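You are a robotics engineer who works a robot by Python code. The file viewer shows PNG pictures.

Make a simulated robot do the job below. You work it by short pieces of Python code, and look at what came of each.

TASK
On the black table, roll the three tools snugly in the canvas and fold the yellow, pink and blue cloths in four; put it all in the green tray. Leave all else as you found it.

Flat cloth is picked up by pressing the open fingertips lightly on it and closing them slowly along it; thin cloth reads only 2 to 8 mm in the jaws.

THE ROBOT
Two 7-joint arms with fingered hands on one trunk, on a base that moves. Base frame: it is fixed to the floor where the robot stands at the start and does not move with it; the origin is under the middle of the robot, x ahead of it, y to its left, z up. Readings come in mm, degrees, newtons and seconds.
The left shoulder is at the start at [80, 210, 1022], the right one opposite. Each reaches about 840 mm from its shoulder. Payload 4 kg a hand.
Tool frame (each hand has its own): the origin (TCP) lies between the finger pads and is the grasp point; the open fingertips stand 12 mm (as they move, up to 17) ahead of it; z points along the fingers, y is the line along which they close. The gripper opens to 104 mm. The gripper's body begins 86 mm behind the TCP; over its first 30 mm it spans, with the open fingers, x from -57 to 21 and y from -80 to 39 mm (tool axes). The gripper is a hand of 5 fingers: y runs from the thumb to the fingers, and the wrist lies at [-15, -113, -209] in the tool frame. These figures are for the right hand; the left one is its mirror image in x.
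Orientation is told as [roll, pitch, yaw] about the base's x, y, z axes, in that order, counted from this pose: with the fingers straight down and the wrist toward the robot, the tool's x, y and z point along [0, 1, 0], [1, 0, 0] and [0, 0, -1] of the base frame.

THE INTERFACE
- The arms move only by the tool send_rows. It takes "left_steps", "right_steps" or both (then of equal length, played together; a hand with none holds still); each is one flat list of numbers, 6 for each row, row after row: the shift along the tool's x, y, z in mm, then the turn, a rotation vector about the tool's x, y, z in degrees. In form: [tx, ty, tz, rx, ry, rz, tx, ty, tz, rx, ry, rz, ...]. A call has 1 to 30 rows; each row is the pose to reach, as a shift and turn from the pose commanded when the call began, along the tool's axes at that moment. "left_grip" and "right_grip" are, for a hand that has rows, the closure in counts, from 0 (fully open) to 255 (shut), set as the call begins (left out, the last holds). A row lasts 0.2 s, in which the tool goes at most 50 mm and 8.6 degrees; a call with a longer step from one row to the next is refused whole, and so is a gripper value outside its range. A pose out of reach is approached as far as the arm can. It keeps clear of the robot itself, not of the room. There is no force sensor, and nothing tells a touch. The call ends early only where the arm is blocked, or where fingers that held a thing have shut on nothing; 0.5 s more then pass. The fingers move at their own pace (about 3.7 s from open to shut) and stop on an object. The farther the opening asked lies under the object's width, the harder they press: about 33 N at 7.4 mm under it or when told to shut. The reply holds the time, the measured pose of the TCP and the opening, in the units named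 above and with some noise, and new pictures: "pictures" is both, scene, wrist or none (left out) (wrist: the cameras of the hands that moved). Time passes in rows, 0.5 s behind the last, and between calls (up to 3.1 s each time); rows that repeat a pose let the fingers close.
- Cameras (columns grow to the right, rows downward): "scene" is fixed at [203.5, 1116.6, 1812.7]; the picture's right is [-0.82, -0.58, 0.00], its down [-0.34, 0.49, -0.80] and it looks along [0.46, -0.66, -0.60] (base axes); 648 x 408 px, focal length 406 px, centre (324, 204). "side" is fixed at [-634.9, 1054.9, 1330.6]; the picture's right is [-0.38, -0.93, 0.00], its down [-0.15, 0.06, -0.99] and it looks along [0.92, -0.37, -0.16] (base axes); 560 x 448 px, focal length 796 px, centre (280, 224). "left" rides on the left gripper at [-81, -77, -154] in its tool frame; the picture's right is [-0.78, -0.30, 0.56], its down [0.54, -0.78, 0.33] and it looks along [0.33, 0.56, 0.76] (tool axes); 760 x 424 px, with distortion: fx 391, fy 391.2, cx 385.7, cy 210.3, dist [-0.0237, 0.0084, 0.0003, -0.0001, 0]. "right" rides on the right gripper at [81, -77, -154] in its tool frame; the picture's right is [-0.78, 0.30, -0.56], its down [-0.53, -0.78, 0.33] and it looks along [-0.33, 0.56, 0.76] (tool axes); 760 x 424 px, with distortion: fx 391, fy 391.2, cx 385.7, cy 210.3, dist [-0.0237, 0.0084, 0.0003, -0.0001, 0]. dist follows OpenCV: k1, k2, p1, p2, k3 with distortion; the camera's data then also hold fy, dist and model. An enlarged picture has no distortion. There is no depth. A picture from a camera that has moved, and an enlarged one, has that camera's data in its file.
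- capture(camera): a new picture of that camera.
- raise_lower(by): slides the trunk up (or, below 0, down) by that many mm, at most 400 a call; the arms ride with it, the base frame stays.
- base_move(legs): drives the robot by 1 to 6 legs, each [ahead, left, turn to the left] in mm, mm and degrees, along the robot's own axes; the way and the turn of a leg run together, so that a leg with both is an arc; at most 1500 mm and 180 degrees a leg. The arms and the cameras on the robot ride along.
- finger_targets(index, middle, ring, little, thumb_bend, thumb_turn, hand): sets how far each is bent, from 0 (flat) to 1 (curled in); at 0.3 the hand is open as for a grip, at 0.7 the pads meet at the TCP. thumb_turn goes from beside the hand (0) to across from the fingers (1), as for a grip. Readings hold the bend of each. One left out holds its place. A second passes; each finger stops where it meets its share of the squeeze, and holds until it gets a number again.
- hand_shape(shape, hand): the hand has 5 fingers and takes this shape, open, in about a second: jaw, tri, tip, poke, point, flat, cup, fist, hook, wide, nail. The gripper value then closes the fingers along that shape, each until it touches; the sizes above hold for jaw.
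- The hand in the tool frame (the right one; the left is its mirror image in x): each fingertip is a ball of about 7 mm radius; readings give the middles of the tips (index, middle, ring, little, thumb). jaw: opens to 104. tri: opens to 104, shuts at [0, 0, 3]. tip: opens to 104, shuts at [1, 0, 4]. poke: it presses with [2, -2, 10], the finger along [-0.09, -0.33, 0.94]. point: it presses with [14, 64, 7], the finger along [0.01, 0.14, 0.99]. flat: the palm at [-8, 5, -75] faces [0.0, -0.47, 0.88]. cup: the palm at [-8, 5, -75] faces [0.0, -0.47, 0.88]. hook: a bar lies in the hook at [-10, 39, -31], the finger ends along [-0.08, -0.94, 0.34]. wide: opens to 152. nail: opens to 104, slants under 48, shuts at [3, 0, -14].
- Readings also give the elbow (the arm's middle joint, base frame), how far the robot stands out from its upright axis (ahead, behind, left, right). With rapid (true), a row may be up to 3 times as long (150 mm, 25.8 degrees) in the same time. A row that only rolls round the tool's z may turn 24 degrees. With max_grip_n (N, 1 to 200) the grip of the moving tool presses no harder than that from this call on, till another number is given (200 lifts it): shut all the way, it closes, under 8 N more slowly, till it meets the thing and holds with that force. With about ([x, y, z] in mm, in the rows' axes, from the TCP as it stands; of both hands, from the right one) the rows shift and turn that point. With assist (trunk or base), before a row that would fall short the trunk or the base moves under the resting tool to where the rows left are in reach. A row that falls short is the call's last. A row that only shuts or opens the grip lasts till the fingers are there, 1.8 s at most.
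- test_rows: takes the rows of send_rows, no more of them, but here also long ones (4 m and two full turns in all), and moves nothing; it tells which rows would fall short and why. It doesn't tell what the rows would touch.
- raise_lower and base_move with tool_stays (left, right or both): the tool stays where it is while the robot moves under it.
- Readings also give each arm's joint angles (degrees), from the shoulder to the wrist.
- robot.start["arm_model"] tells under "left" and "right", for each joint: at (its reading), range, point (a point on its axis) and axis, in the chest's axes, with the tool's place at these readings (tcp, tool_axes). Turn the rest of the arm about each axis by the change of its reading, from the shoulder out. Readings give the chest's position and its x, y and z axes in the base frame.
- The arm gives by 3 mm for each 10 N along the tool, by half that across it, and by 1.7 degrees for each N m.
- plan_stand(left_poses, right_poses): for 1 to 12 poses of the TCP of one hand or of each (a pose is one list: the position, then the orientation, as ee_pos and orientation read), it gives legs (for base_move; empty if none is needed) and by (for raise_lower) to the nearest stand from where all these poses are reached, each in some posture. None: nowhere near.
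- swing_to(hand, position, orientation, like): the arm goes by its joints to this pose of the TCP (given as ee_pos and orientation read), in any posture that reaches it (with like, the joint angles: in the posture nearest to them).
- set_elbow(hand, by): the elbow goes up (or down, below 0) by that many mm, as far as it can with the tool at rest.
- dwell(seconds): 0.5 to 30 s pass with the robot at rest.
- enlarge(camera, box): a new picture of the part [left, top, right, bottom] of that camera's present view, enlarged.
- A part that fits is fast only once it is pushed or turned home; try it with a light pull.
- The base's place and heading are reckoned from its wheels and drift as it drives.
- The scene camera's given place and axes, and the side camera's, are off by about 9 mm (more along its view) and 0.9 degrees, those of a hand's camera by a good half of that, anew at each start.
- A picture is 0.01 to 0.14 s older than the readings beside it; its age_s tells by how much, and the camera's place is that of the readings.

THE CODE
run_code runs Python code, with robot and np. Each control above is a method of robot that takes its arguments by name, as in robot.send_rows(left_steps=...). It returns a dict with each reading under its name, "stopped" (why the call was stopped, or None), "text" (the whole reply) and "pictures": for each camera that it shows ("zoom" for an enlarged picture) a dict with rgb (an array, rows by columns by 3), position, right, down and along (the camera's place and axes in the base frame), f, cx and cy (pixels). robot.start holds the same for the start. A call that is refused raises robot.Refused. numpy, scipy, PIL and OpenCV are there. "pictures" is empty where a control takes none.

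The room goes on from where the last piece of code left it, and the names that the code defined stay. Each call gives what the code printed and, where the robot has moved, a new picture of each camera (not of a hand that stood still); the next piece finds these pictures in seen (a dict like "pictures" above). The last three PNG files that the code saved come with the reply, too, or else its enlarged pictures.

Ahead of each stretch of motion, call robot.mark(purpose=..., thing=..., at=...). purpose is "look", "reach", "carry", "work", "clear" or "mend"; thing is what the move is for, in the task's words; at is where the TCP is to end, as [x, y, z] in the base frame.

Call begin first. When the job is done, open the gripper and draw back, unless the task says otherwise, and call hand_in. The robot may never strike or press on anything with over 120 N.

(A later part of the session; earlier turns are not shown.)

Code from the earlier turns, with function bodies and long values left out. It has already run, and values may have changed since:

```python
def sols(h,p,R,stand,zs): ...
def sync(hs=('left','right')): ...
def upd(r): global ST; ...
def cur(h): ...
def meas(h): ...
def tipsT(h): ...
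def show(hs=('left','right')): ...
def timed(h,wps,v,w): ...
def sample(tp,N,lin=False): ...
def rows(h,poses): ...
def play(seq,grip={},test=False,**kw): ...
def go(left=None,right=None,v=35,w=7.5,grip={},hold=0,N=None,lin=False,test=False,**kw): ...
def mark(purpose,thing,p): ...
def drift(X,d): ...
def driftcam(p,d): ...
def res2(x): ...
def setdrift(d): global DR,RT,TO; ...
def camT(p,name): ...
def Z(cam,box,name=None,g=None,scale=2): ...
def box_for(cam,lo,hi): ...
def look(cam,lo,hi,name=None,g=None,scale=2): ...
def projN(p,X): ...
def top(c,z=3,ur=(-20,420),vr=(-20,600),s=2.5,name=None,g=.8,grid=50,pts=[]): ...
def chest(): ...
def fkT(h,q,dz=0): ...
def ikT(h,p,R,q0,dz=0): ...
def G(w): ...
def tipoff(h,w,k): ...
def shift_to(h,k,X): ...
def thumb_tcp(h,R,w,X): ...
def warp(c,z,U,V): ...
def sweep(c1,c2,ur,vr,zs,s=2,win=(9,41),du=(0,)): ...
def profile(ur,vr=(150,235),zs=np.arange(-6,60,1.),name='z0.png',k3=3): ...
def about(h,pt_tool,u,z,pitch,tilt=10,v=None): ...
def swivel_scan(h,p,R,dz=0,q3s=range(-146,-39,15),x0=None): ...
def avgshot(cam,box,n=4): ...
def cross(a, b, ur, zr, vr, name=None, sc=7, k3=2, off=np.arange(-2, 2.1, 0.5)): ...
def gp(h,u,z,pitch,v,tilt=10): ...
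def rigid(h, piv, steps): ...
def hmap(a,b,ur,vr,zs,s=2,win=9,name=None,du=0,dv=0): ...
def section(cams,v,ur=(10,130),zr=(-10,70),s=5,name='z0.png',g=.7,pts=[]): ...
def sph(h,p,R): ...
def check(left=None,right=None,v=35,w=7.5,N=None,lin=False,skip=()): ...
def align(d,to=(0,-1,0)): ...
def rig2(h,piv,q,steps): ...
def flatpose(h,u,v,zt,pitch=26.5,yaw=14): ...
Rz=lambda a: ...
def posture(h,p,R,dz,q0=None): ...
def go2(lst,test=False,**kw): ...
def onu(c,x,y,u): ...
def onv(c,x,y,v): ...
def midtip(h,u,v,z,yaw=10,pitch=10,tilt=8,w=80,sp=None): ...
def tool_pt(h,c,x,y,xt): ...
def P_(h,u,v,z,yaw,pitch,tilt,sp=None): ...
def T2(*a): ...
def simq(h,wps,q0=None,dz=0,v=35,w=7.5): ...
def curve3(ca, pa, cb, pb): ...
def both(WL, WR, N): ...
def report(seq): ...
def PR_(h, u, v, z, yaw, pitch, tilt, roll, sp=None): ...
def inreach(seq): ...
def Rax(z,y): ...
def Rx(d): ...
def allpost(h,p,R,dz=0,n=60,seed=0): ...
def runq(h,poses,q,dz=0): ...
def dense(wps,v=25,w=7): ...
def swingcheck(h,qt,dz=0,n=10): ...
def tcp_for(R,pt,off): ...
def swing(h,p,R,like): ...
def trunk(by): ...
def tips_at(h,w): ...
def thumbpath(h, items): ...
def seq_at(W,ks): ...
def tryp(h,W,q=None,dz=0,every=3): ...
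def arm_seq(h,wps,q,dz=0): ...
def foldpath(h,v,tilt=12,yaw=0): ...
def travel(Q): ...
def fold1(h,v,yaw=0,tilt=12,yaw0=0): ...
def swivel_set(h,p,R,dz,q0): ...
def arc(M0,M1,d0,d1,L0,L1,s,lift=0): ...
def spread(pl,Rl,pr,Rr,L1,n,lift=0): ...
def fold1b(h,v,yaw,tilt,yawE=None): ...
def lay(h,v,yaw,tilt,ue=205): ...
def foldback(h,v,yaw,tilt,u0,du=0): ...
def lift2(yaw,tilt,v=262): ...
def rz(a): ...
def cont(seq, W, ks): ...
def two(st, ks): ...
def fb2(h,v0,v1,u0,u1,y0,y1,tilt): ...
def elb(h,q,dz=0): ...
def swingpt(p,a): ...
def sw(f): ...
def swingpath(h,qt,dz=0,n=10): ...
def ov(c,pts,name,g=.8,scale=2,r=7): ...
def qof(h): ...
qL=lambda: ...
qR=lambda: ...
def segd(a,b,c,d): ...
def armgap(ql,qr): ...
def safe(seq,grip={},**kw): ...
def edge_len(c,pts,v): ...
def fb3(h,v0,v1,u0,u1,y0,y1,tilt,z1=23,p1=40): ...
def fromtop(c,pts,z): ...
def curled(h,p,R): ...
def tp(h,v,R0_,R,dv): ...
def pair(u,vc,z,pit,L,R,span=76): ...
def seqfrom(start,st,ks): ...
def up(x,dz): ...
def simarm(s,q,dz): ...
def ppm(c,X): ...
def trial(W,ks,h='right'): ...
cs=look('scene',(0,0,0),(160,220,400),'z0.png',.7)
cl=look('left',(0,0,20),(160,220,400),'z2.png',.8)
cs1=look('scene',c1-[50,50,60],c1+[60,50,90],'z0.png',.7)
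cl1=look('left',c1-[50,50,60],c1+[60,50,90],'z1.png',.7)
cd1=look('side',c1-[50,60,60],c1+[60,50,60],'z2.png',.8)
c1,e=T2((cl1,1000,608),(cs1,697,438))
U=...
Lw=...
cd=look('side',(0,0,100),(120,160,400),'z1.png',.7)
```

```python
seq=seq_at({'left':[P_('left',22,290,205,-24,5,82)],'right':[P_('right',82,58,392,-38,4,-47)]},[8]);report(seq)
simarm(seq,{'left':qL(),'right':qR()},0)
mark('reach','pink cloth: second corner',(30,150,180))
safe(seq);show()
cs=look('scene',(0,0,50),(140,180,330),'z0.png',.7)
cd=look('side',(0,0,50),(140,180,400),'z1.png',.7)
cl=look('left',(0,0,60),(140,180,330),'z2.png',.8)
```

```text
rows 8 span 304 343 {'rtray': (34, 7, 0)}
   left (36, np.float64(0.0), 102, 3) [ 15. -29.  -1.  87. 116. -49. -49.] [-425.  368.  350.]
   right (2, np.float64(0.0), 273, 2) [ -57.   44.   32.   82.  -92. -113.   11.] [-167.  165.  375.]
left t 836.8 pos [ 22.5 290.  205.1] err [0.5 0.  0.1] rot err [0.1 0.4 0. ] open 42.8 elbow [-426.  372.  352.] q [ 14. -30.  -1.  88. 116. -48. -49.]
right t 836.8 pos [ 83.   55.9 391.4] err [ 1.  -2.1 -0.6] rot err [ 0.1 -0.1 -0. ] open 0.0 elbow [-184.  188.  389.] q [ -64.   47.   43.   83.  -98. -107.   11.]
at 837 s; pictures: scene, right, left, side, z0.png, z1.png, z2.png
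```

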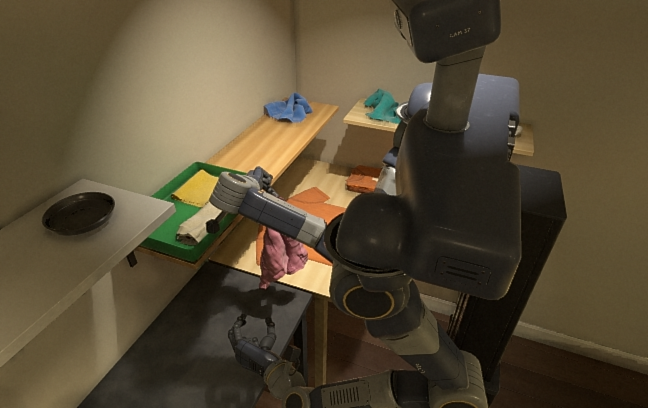

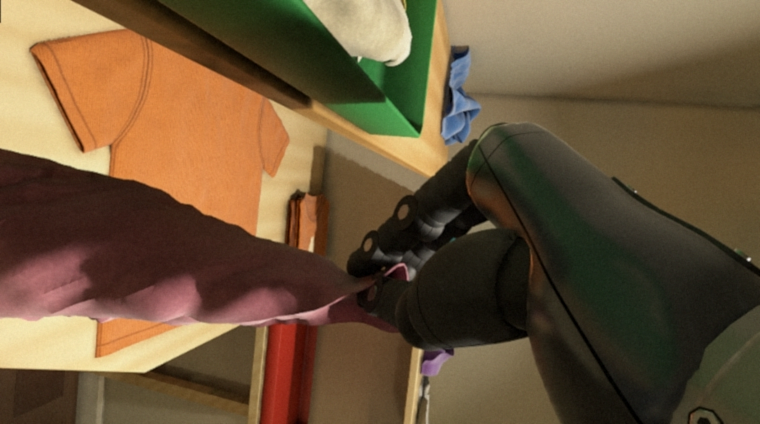

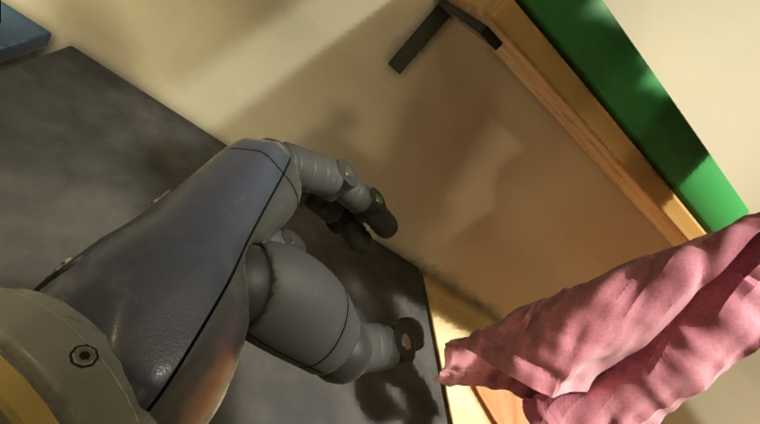

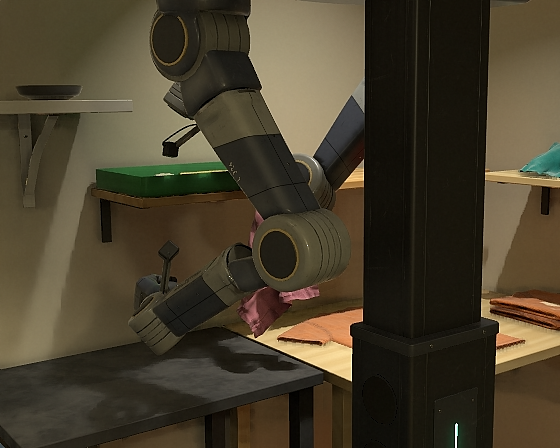

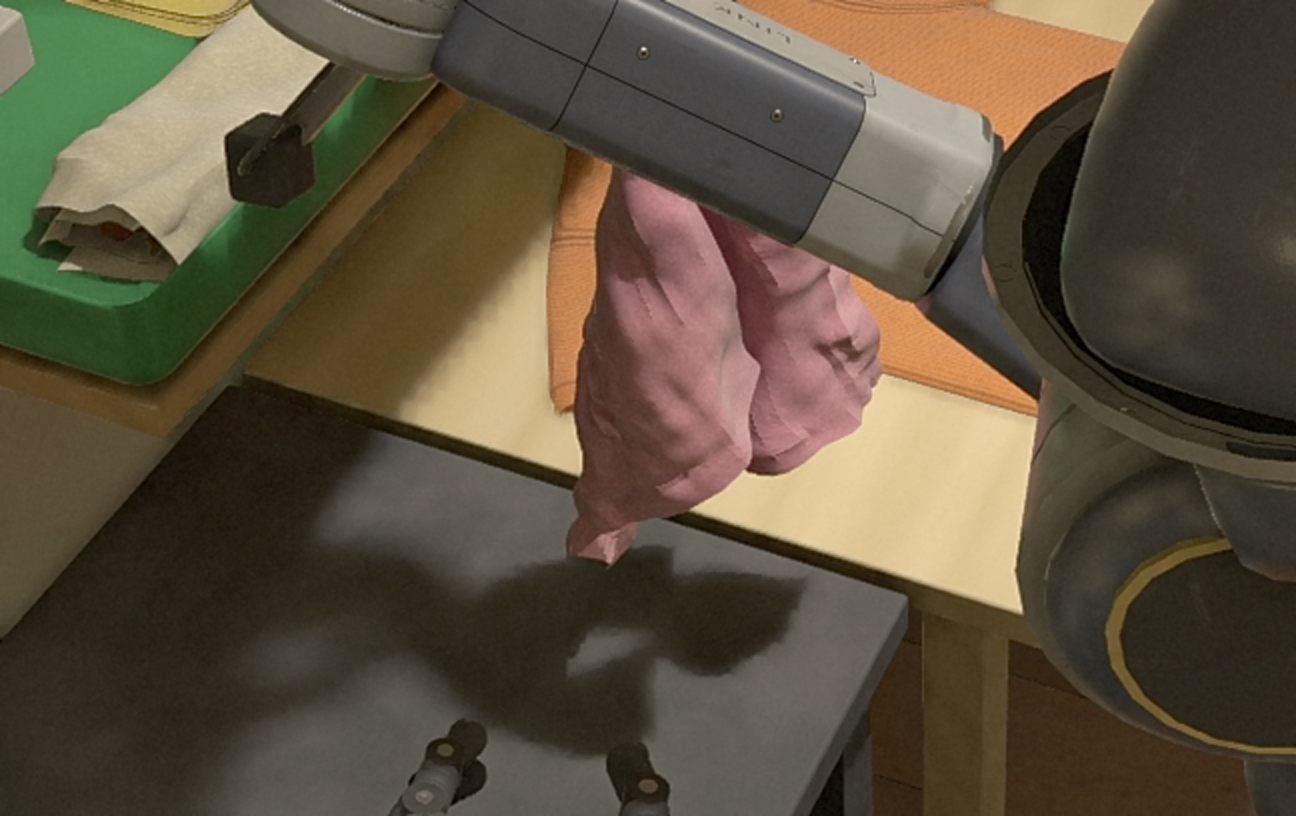

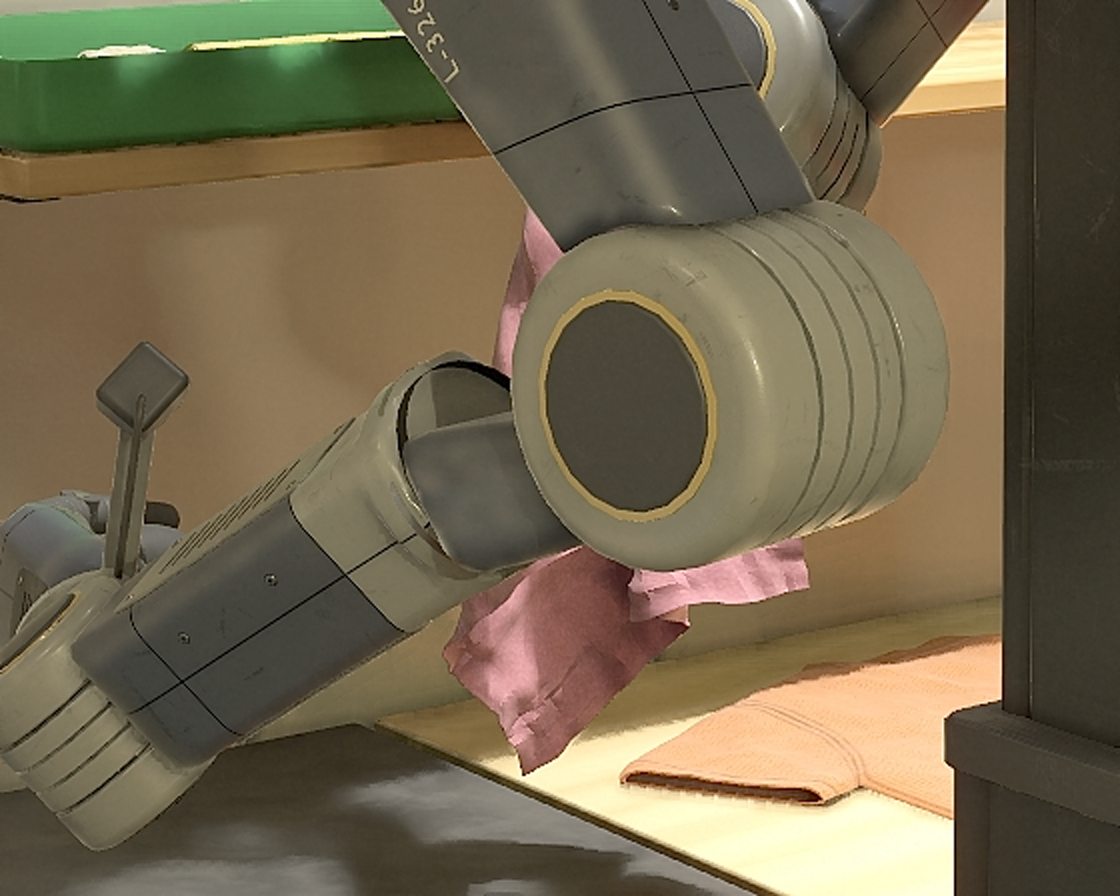

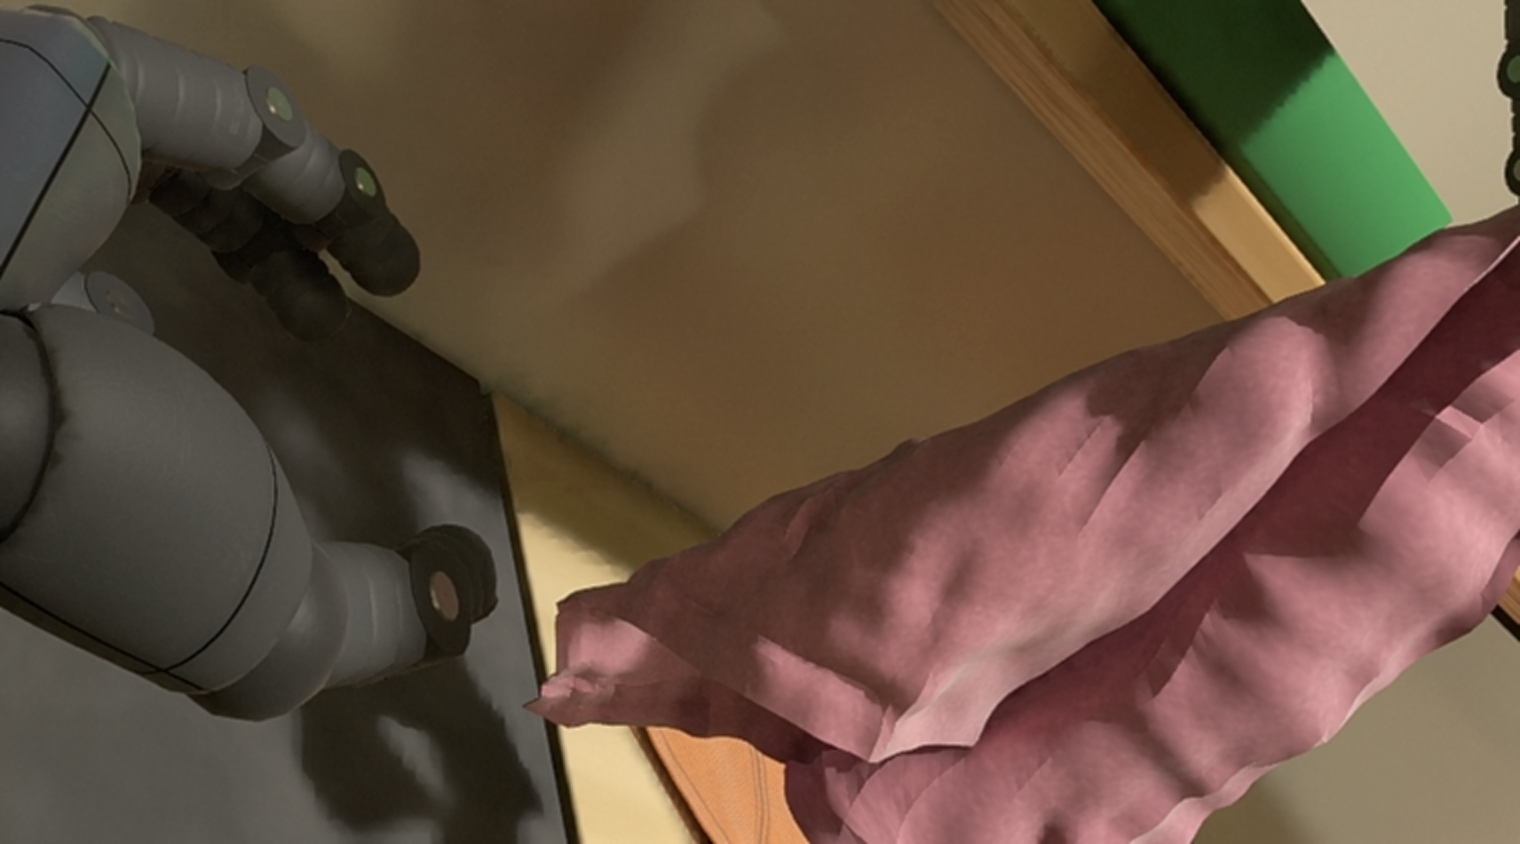

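```python
cs1=look('scene',(0,40,130),(100,170,270),'z0.png',.7)
cl1=look('left',(0,40,130),(100,170,270),'z1.png',.8)
cr1=Z('right',[0,120,300,424],'z2.png',.7)
print(cl1['position'],cr1['position'])
```

```text
[-118.3  387.4  303.5] [120.6 234.1 434.1]
at 837 s; pictures: z0.png, z1.png, z2.png
```

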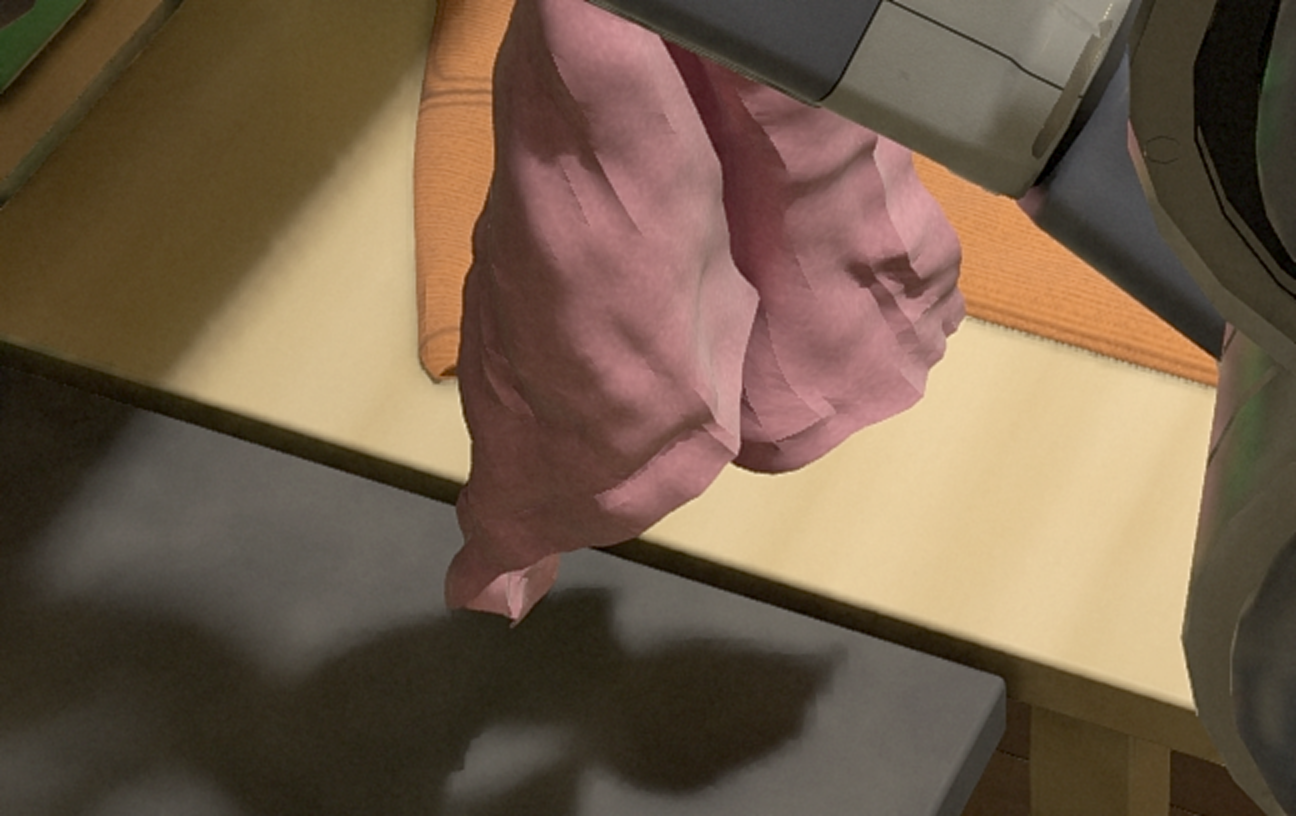

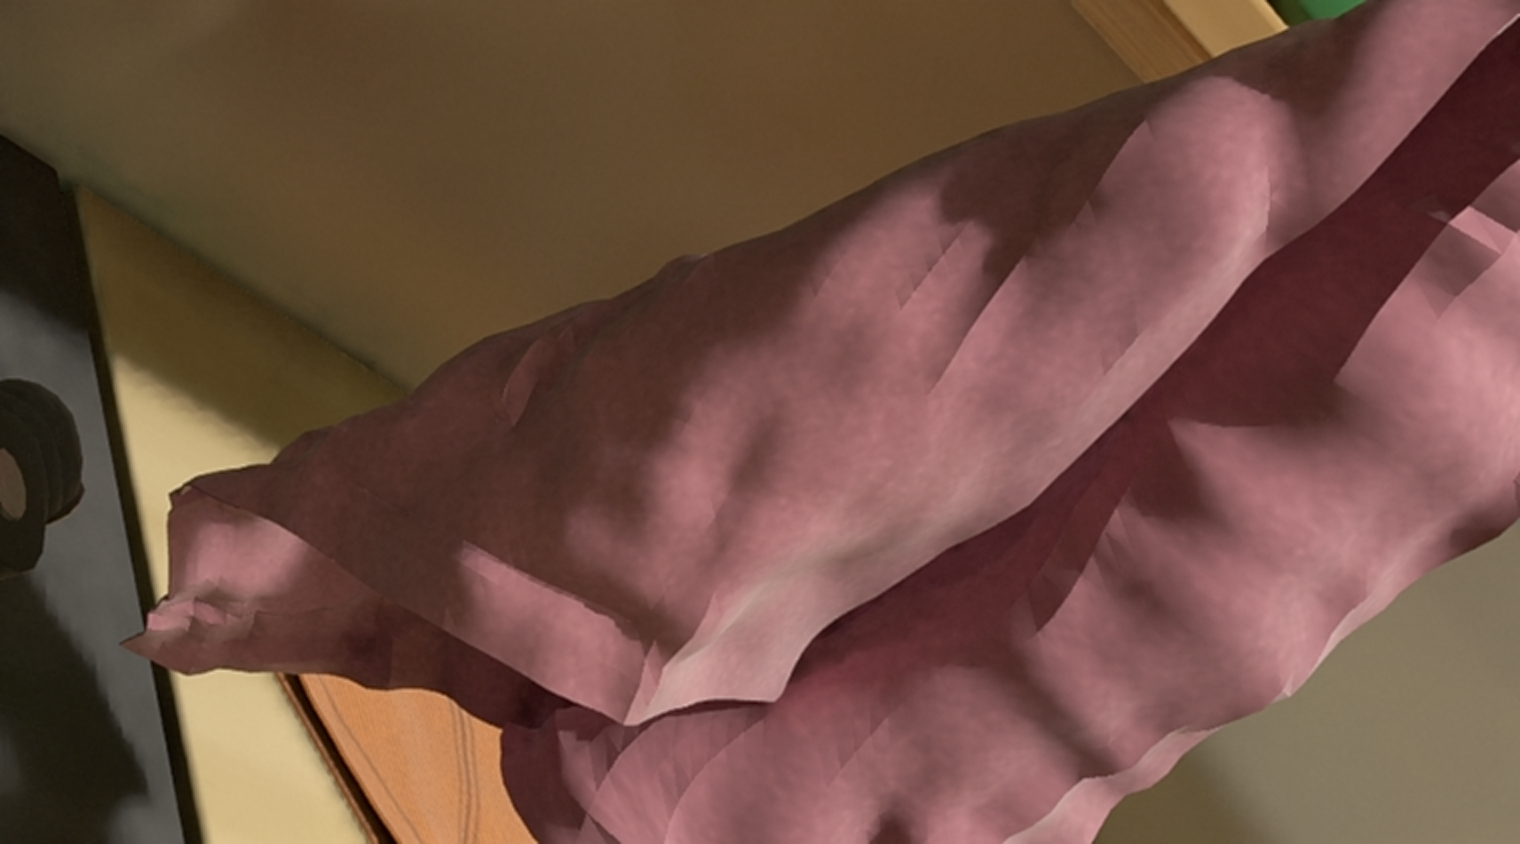

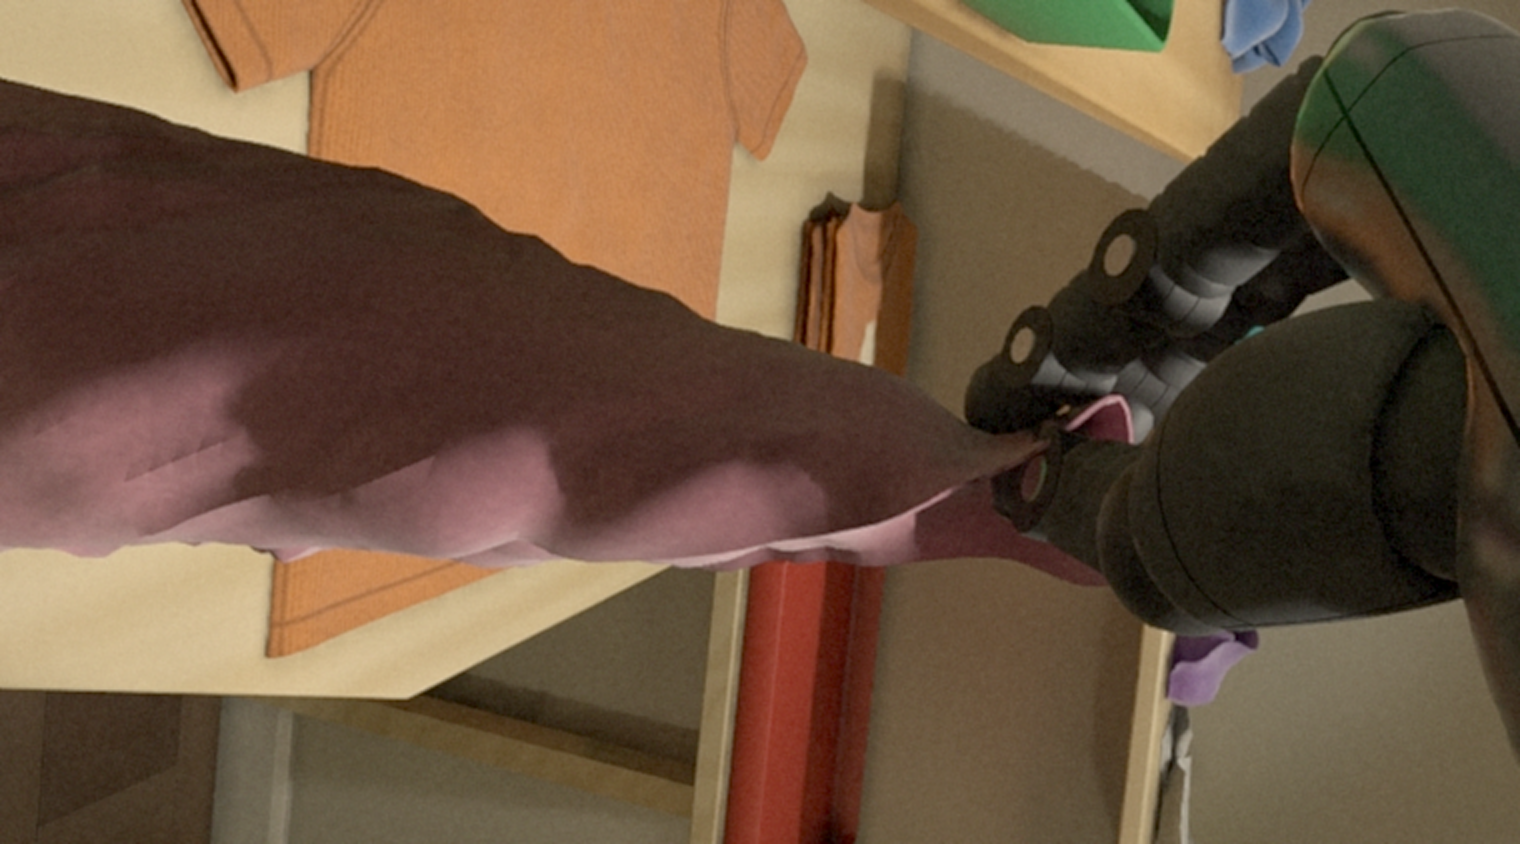

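```python
c1,e=T2((cl1,777,700),(cs1,760,298));print('corner',c1,e,np.linalg.norm(c1-meas('right')[0]))
print('kink',T2((cl1,627,724),(cs1,737,452)))
print('crease end',T2((cl1,465,545),(cs1,597,497)))
print('tail',T2((cl1,121,645),(cs1,513,627),(cd,523,773)))
print('tail kink',T2((cl1,170,493),(cs1,447,605),(cd,447,660)))
U=curve3(cl1,[(777,700),(815,635),(860,605),(950,548),(1030,505),(1130,410),(1250,275),(1340,205),(1490,40)],cs1,[(762,310),(760,298),(735,262),(722,200),(720,165),(690,100),(662,40),(640,0)])
for x in U: print('up',x)
Lw=curve3(cl1,[(777,700),(720,700),(670,712),(627,724),(560,695),(480,650),(400,605),(300,540)],cs1,[(761,285),(760,298),(745,360),(740,410),(737,452),(700,497),(640,535),(590,547),(540,560),(480,590)])
for x in Lw: print('low',x)
print('outer wing fold',T2((cl1,502,735),(cs1,770,473),(cd,632,620)),'outer corner',T2((cs1,965,315),(cd,808,587)))
```

```text
corner [ 48.7  56.1 193.4] [1.5, 1.5] 200.95719236496947
kink (array([ 34.7, 100.1, 181.9]), [1.3, 1.3])
crease end (array([ 63.8, 124.5, 176.8]), [1.2, 1.2])
tail (array([123.1,  78.1,  53.3]), [1.9, 1.2, 0.9])
tail kink (array([112.9, 124.9, 114.9]), [2.1, 0.5, 1.7])
up [54.6, 48.0, 190.4, 0.0]
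up [83.0, 8.2, 191.6, 0.0]
up [77.9, 19.7, 206.5, 0.0]
up [66.8, 43.0, 233.3, 0.1]
up [56.4, 62.2, 253.1, 0.0]
up [57.6, 70.8, 277.1, 0.0]
up [64.6, 76.0, 305.7, 0.0]
up [59.1, 89.3, 322.1, 0.2]
up [46.7, 119.0, 348.7, 3.9]
low [39.9, 76.8, 200.1, 0.0]
low [28.5, 107.2, 201.5, 0.0]
low [28.0, 112.4, 194.7, 0.1]
low [33.1, 105.9, 184.0, 0.0]
low [37.3, 115.6, 178.9, 0.2]
low [47.4, 122.9, 170.9, 0.0]
low [62.6, 123.4, 158.7, 0.1]
low [85.4, 125.5, 142.5, 0.1]
outer wing fold (array([ 49.4,  70.5, 141.3]), [11.7, 9.3, 2.9]) outer corner (array([ 10.4,   1.4, 151.4]), [0.1, 0.1])
at 837 s; pictures: none, as the robot has not moved
```

```python
for last in[(80,45,392,-25,4,-62),(80,45,392,-15,4,-62),(80,20,392,-25,4,-62),(80,45,392,-25,0,-68),(75,45,392,-10,0,-66)]:
    print(last);s=trial([P_('right',*last)],[6]);print(inreach(s),elb('right',runq('right',s['right'],qR(),0)[4][-1]).round())
```

```text
(80, 45, 392, -25, 4, -62)
(8, np.float64(0.0), 262, 1) [[-67.0, 39.0, 41.0, 84.0, -101.0, -102.0, 1.0]]
rows 6 span 306 314 {'rtray': (28, 5, 9)}
max step 2.0
True [-207.  163.  362.]
(80, 45, 392, -15, 4, -62)
(9, np.float64(0.0), 241, 2) [[-72.0, 34.0, 41.0, 92.0, -96.0, -98.0, -5.0]]
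rows 6 span 306 314 {'rtray': (32, 4, 9)}
max step 2.0
True [-229.  143.  345.]
(80, 20, 392, -25, 4, -62)
(8, np.float64(0.0), 261, 2) [[-66.0, 37.0, 42.0, 88.0, -100.0, -100.0, -2.0]]
rows 6 span 309 334 {'rtray': (28, 5, 9)}
max step 6.0
True [-208.  153.  355.]
(80, 45, 392, -25, 0, -68)
(8, np.float64(0.0), 268, 2) [[-66.0, 40.0, 41.0, 80.0, -103.0, -104.0, -3.0]]
rows 6 span 306 314 {'rtray': (23, 5, 9)}
max step 2.0
True [-202.  166.  365.]
(75, 45, 392, -10, 0, -66)
(9, np.float64(0.0), 232, 3) [[-74.0, 31.0, 41.0, 94.0, -94.0, -97.0, -11.0]]
rows 6 span 305 313 {'rtray': (32, 2, 9)}
max step 2.0
True [-237.  133.  338.]
at 837 s; pictures: scene, side
```

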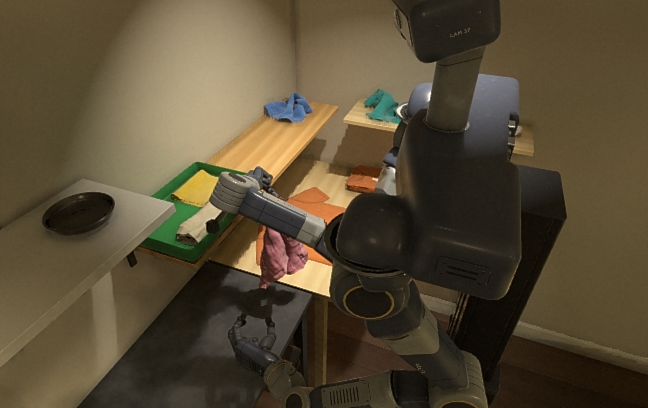

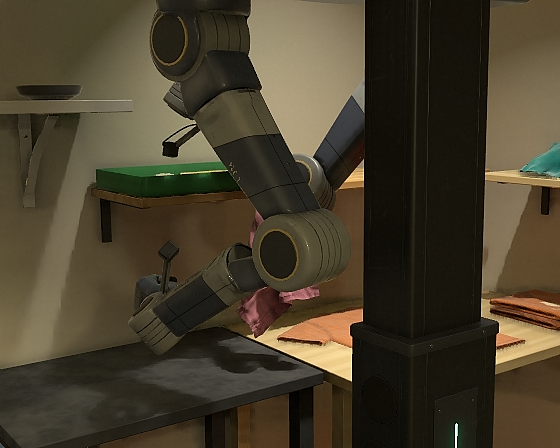

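```python
s=trial([P_('right',76,48,392,-28,0,-65)],[6])
mark('work','pink cloth: let its inner wing unwind',(76,48,392))
safe(s);show(['right'])
cs=look('scene',(0,0,50),(140,180,330),'z0.png',.7)
cd=look('side',(0,0,50),(140,180,400),'z1.png',.7)
cl=look('left',(0,0,60),(140,180,330),'z2.png',.8)
```

```text
(7, np.float64(0.0), 272, 2) [[-65.0, 42.0, 42.0, 79.0, -103.0, -105.0, -1.0]]
rows 6 span 305 311 {'rtray': (27, 5, 9)}
max step 2.0
right t 838.9 pos [ 77.5  46.  392.3] err [ 1.5 -2.   0.3] rot err [-0.   0.4 -0.1] open 0.0 elbow [-201.  181.  375.] q [ -67.   44.   46.   80. -105. -103.   -2.]
at 840 s; pictures: scene, right, side, z0.png, z1.png, z2.png
```

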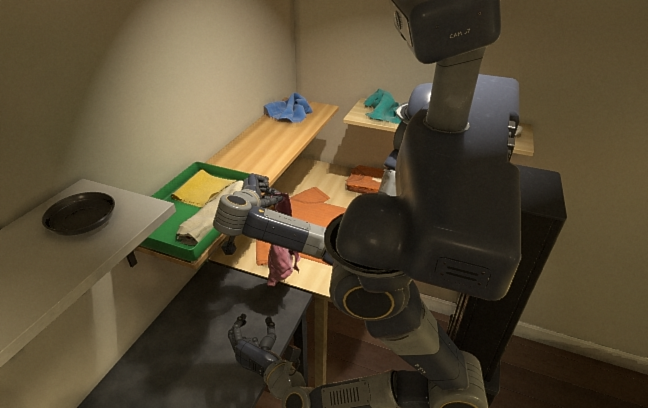

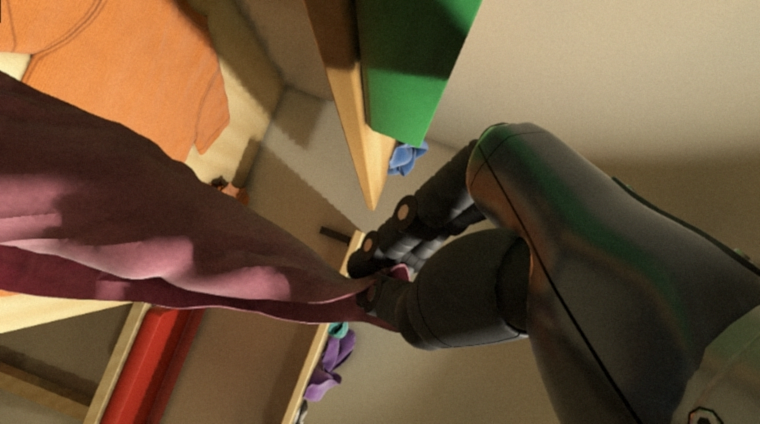

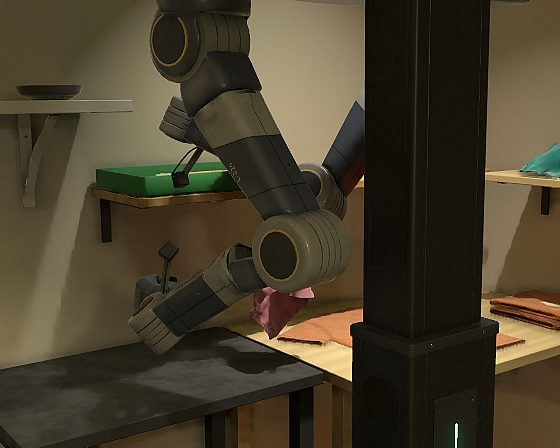

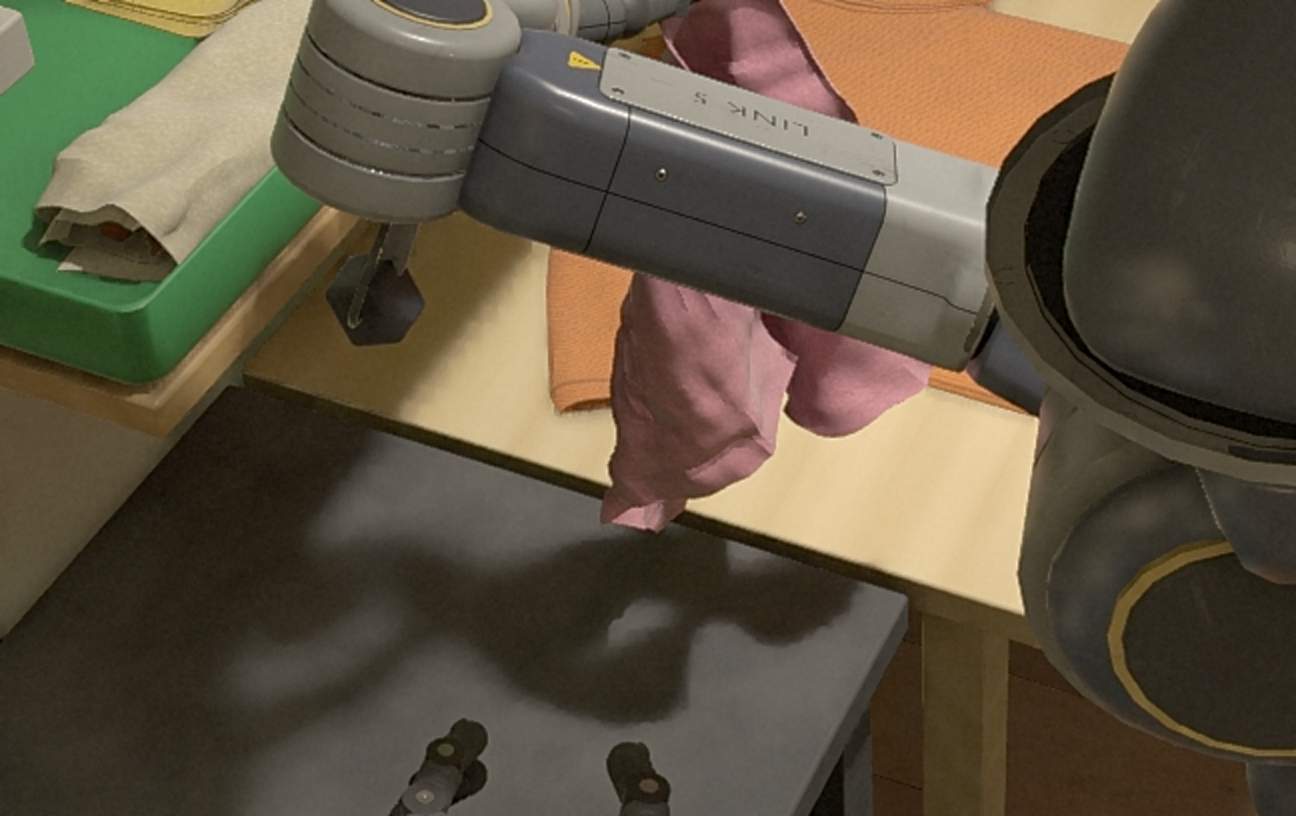

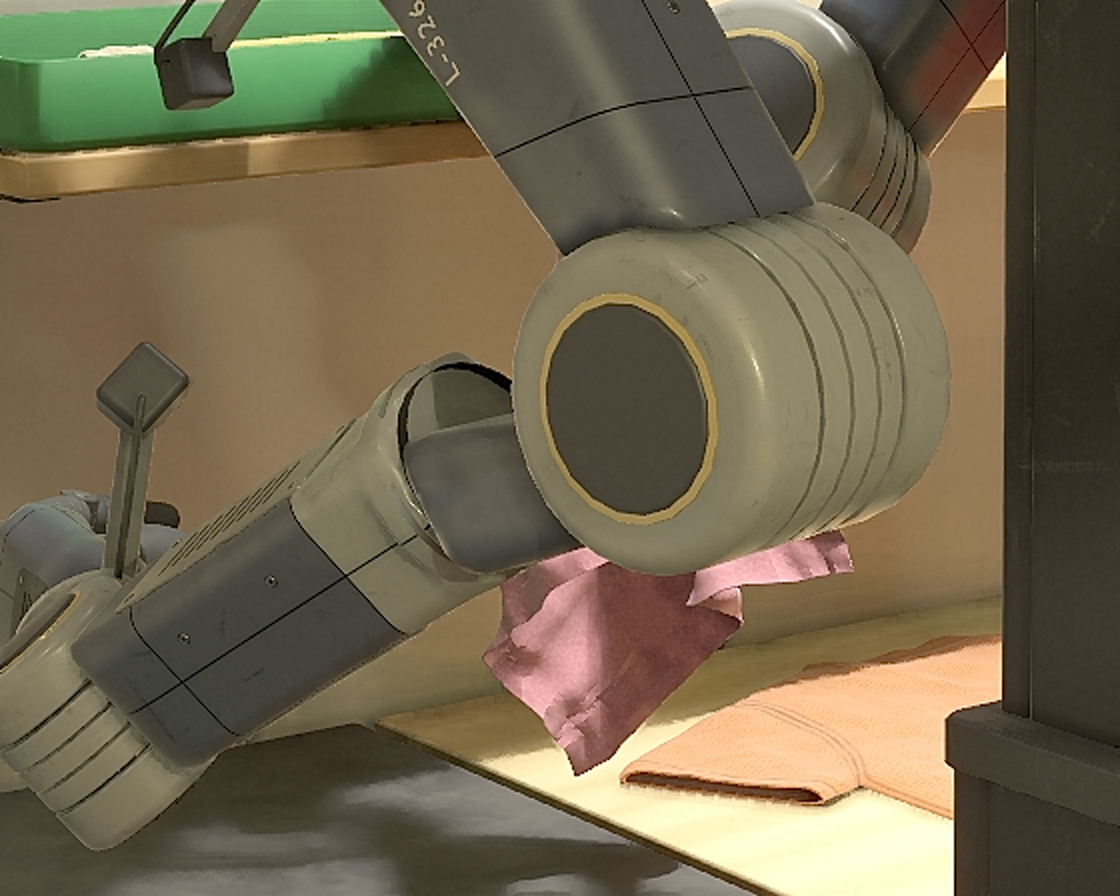

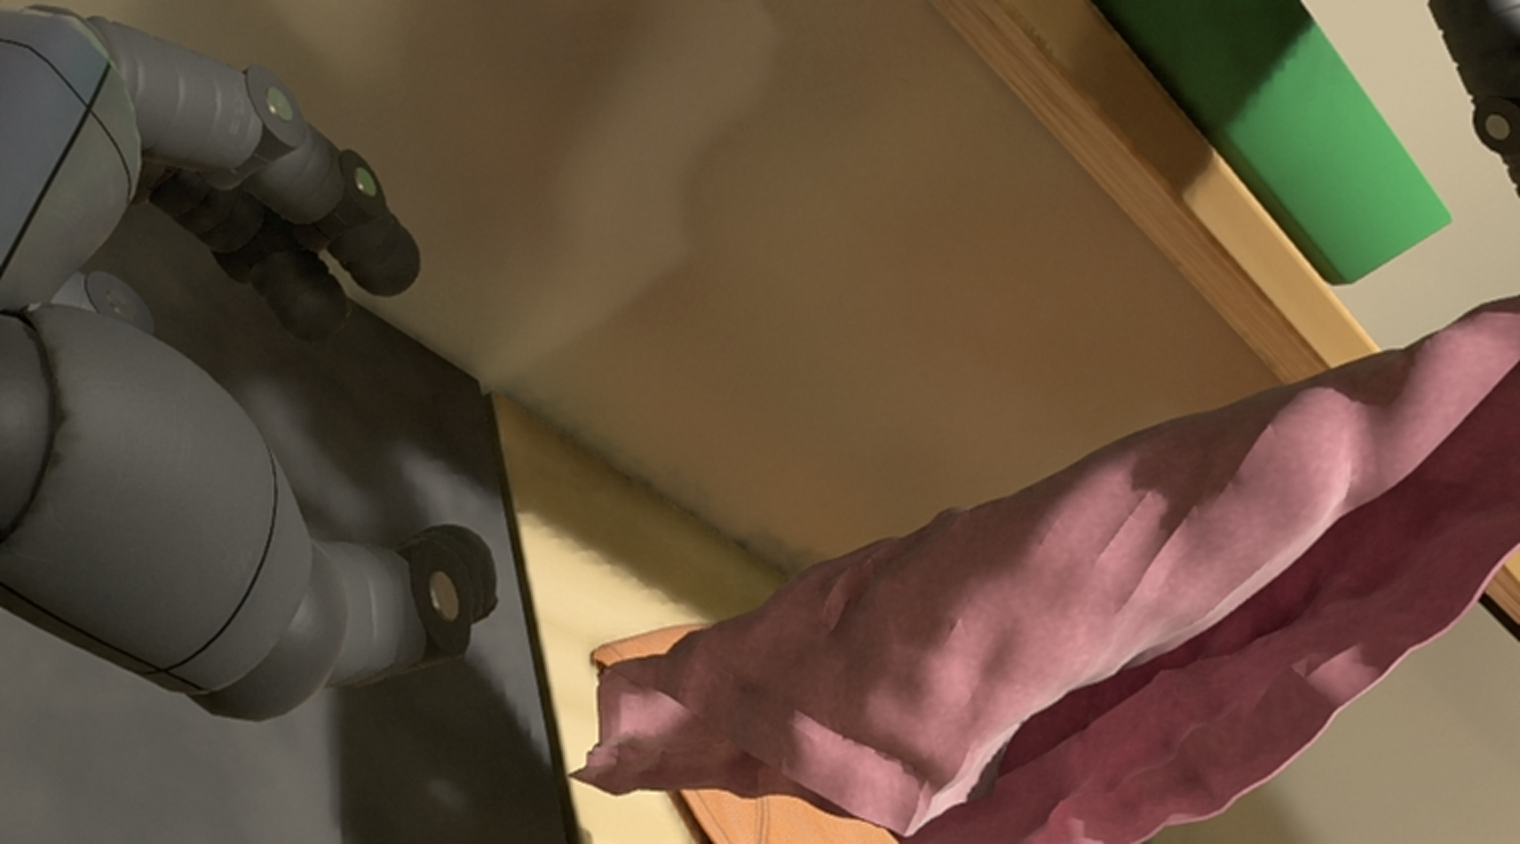

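```python
cs1=look('scene',(0,10,130),(100,150,240),'z0.png',.7)
cl1=look('left',(0,10,130),(100,150,270),'z1.png',.8)
cr1=Z('right',[0,60,420,360],'z2.png',.7)
```

```text
at 842 s; pictures: z0.png, z1.png, z2.png
```

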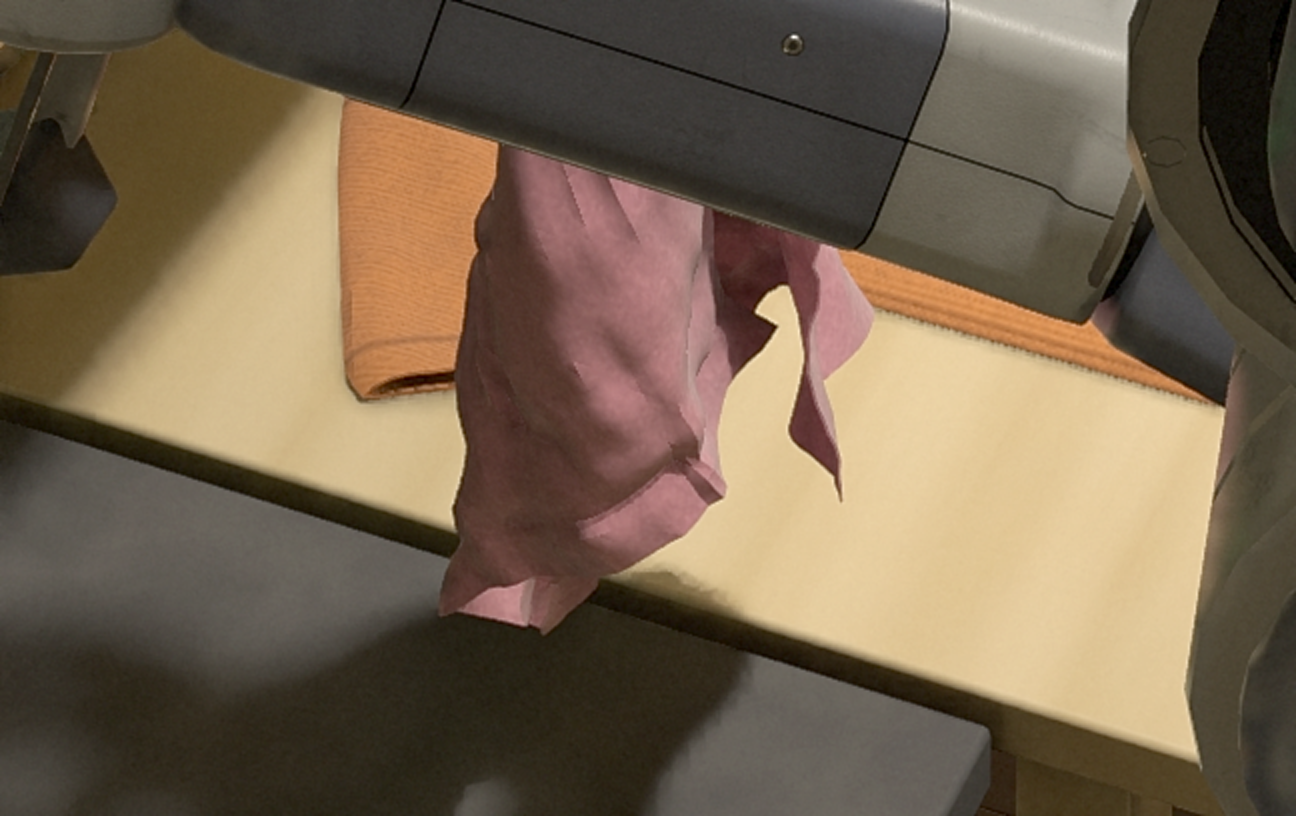

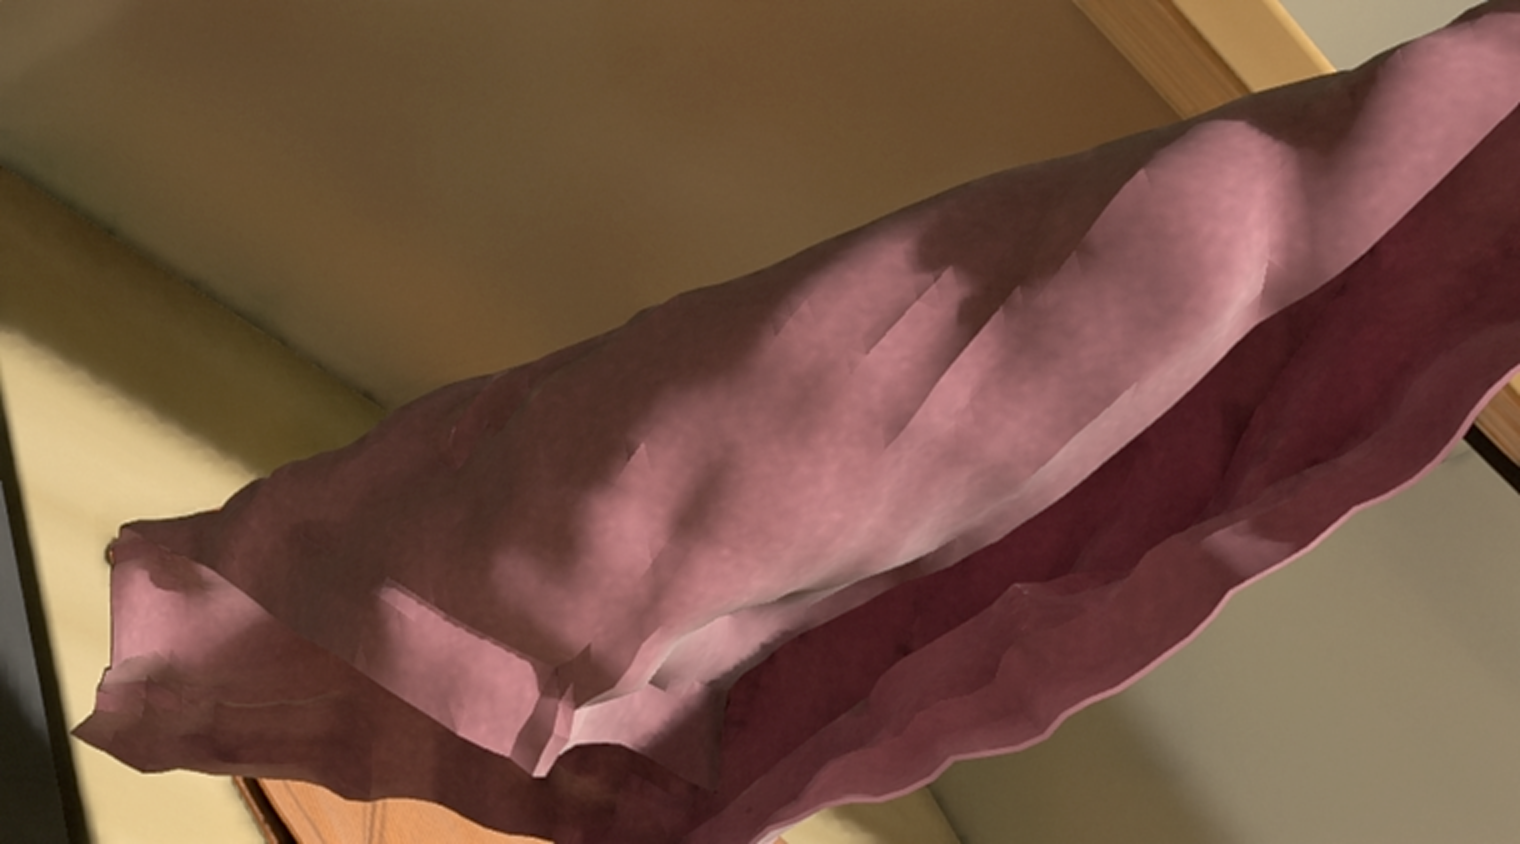

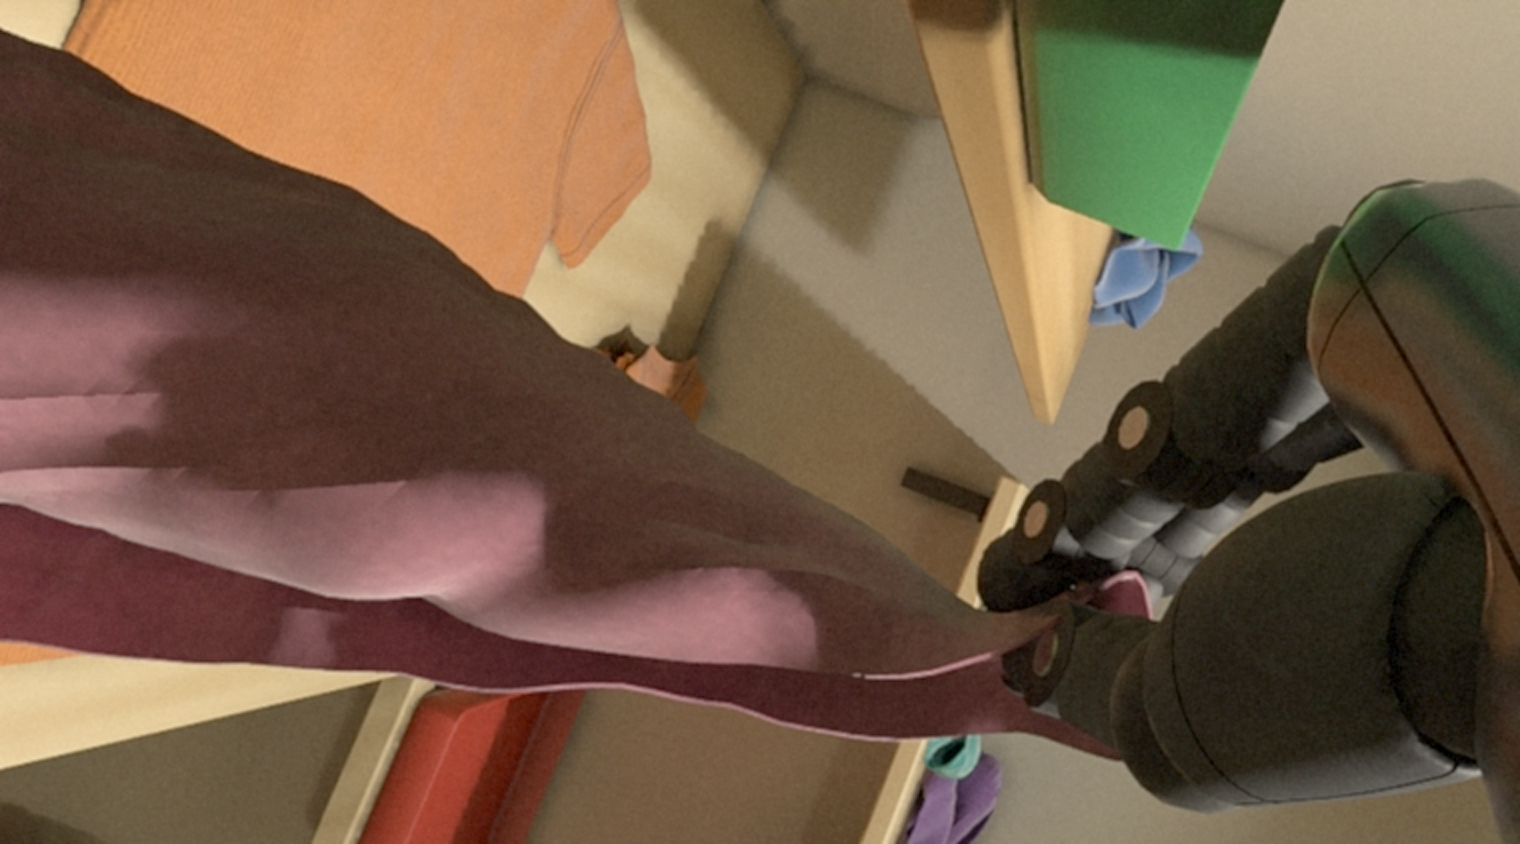

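```python
cs1=look('scene',(-40,0,120),(60,100,230),'z0.png',.7)
cd1=look('side',(-40,0,100),(60,100,200),'z1.png',.8)
cl1=Z('left',[480,280,760,424],'z2.png',.8)
```

```text
at 842 s; pictures: z0.png, z1.png, z2.png
```

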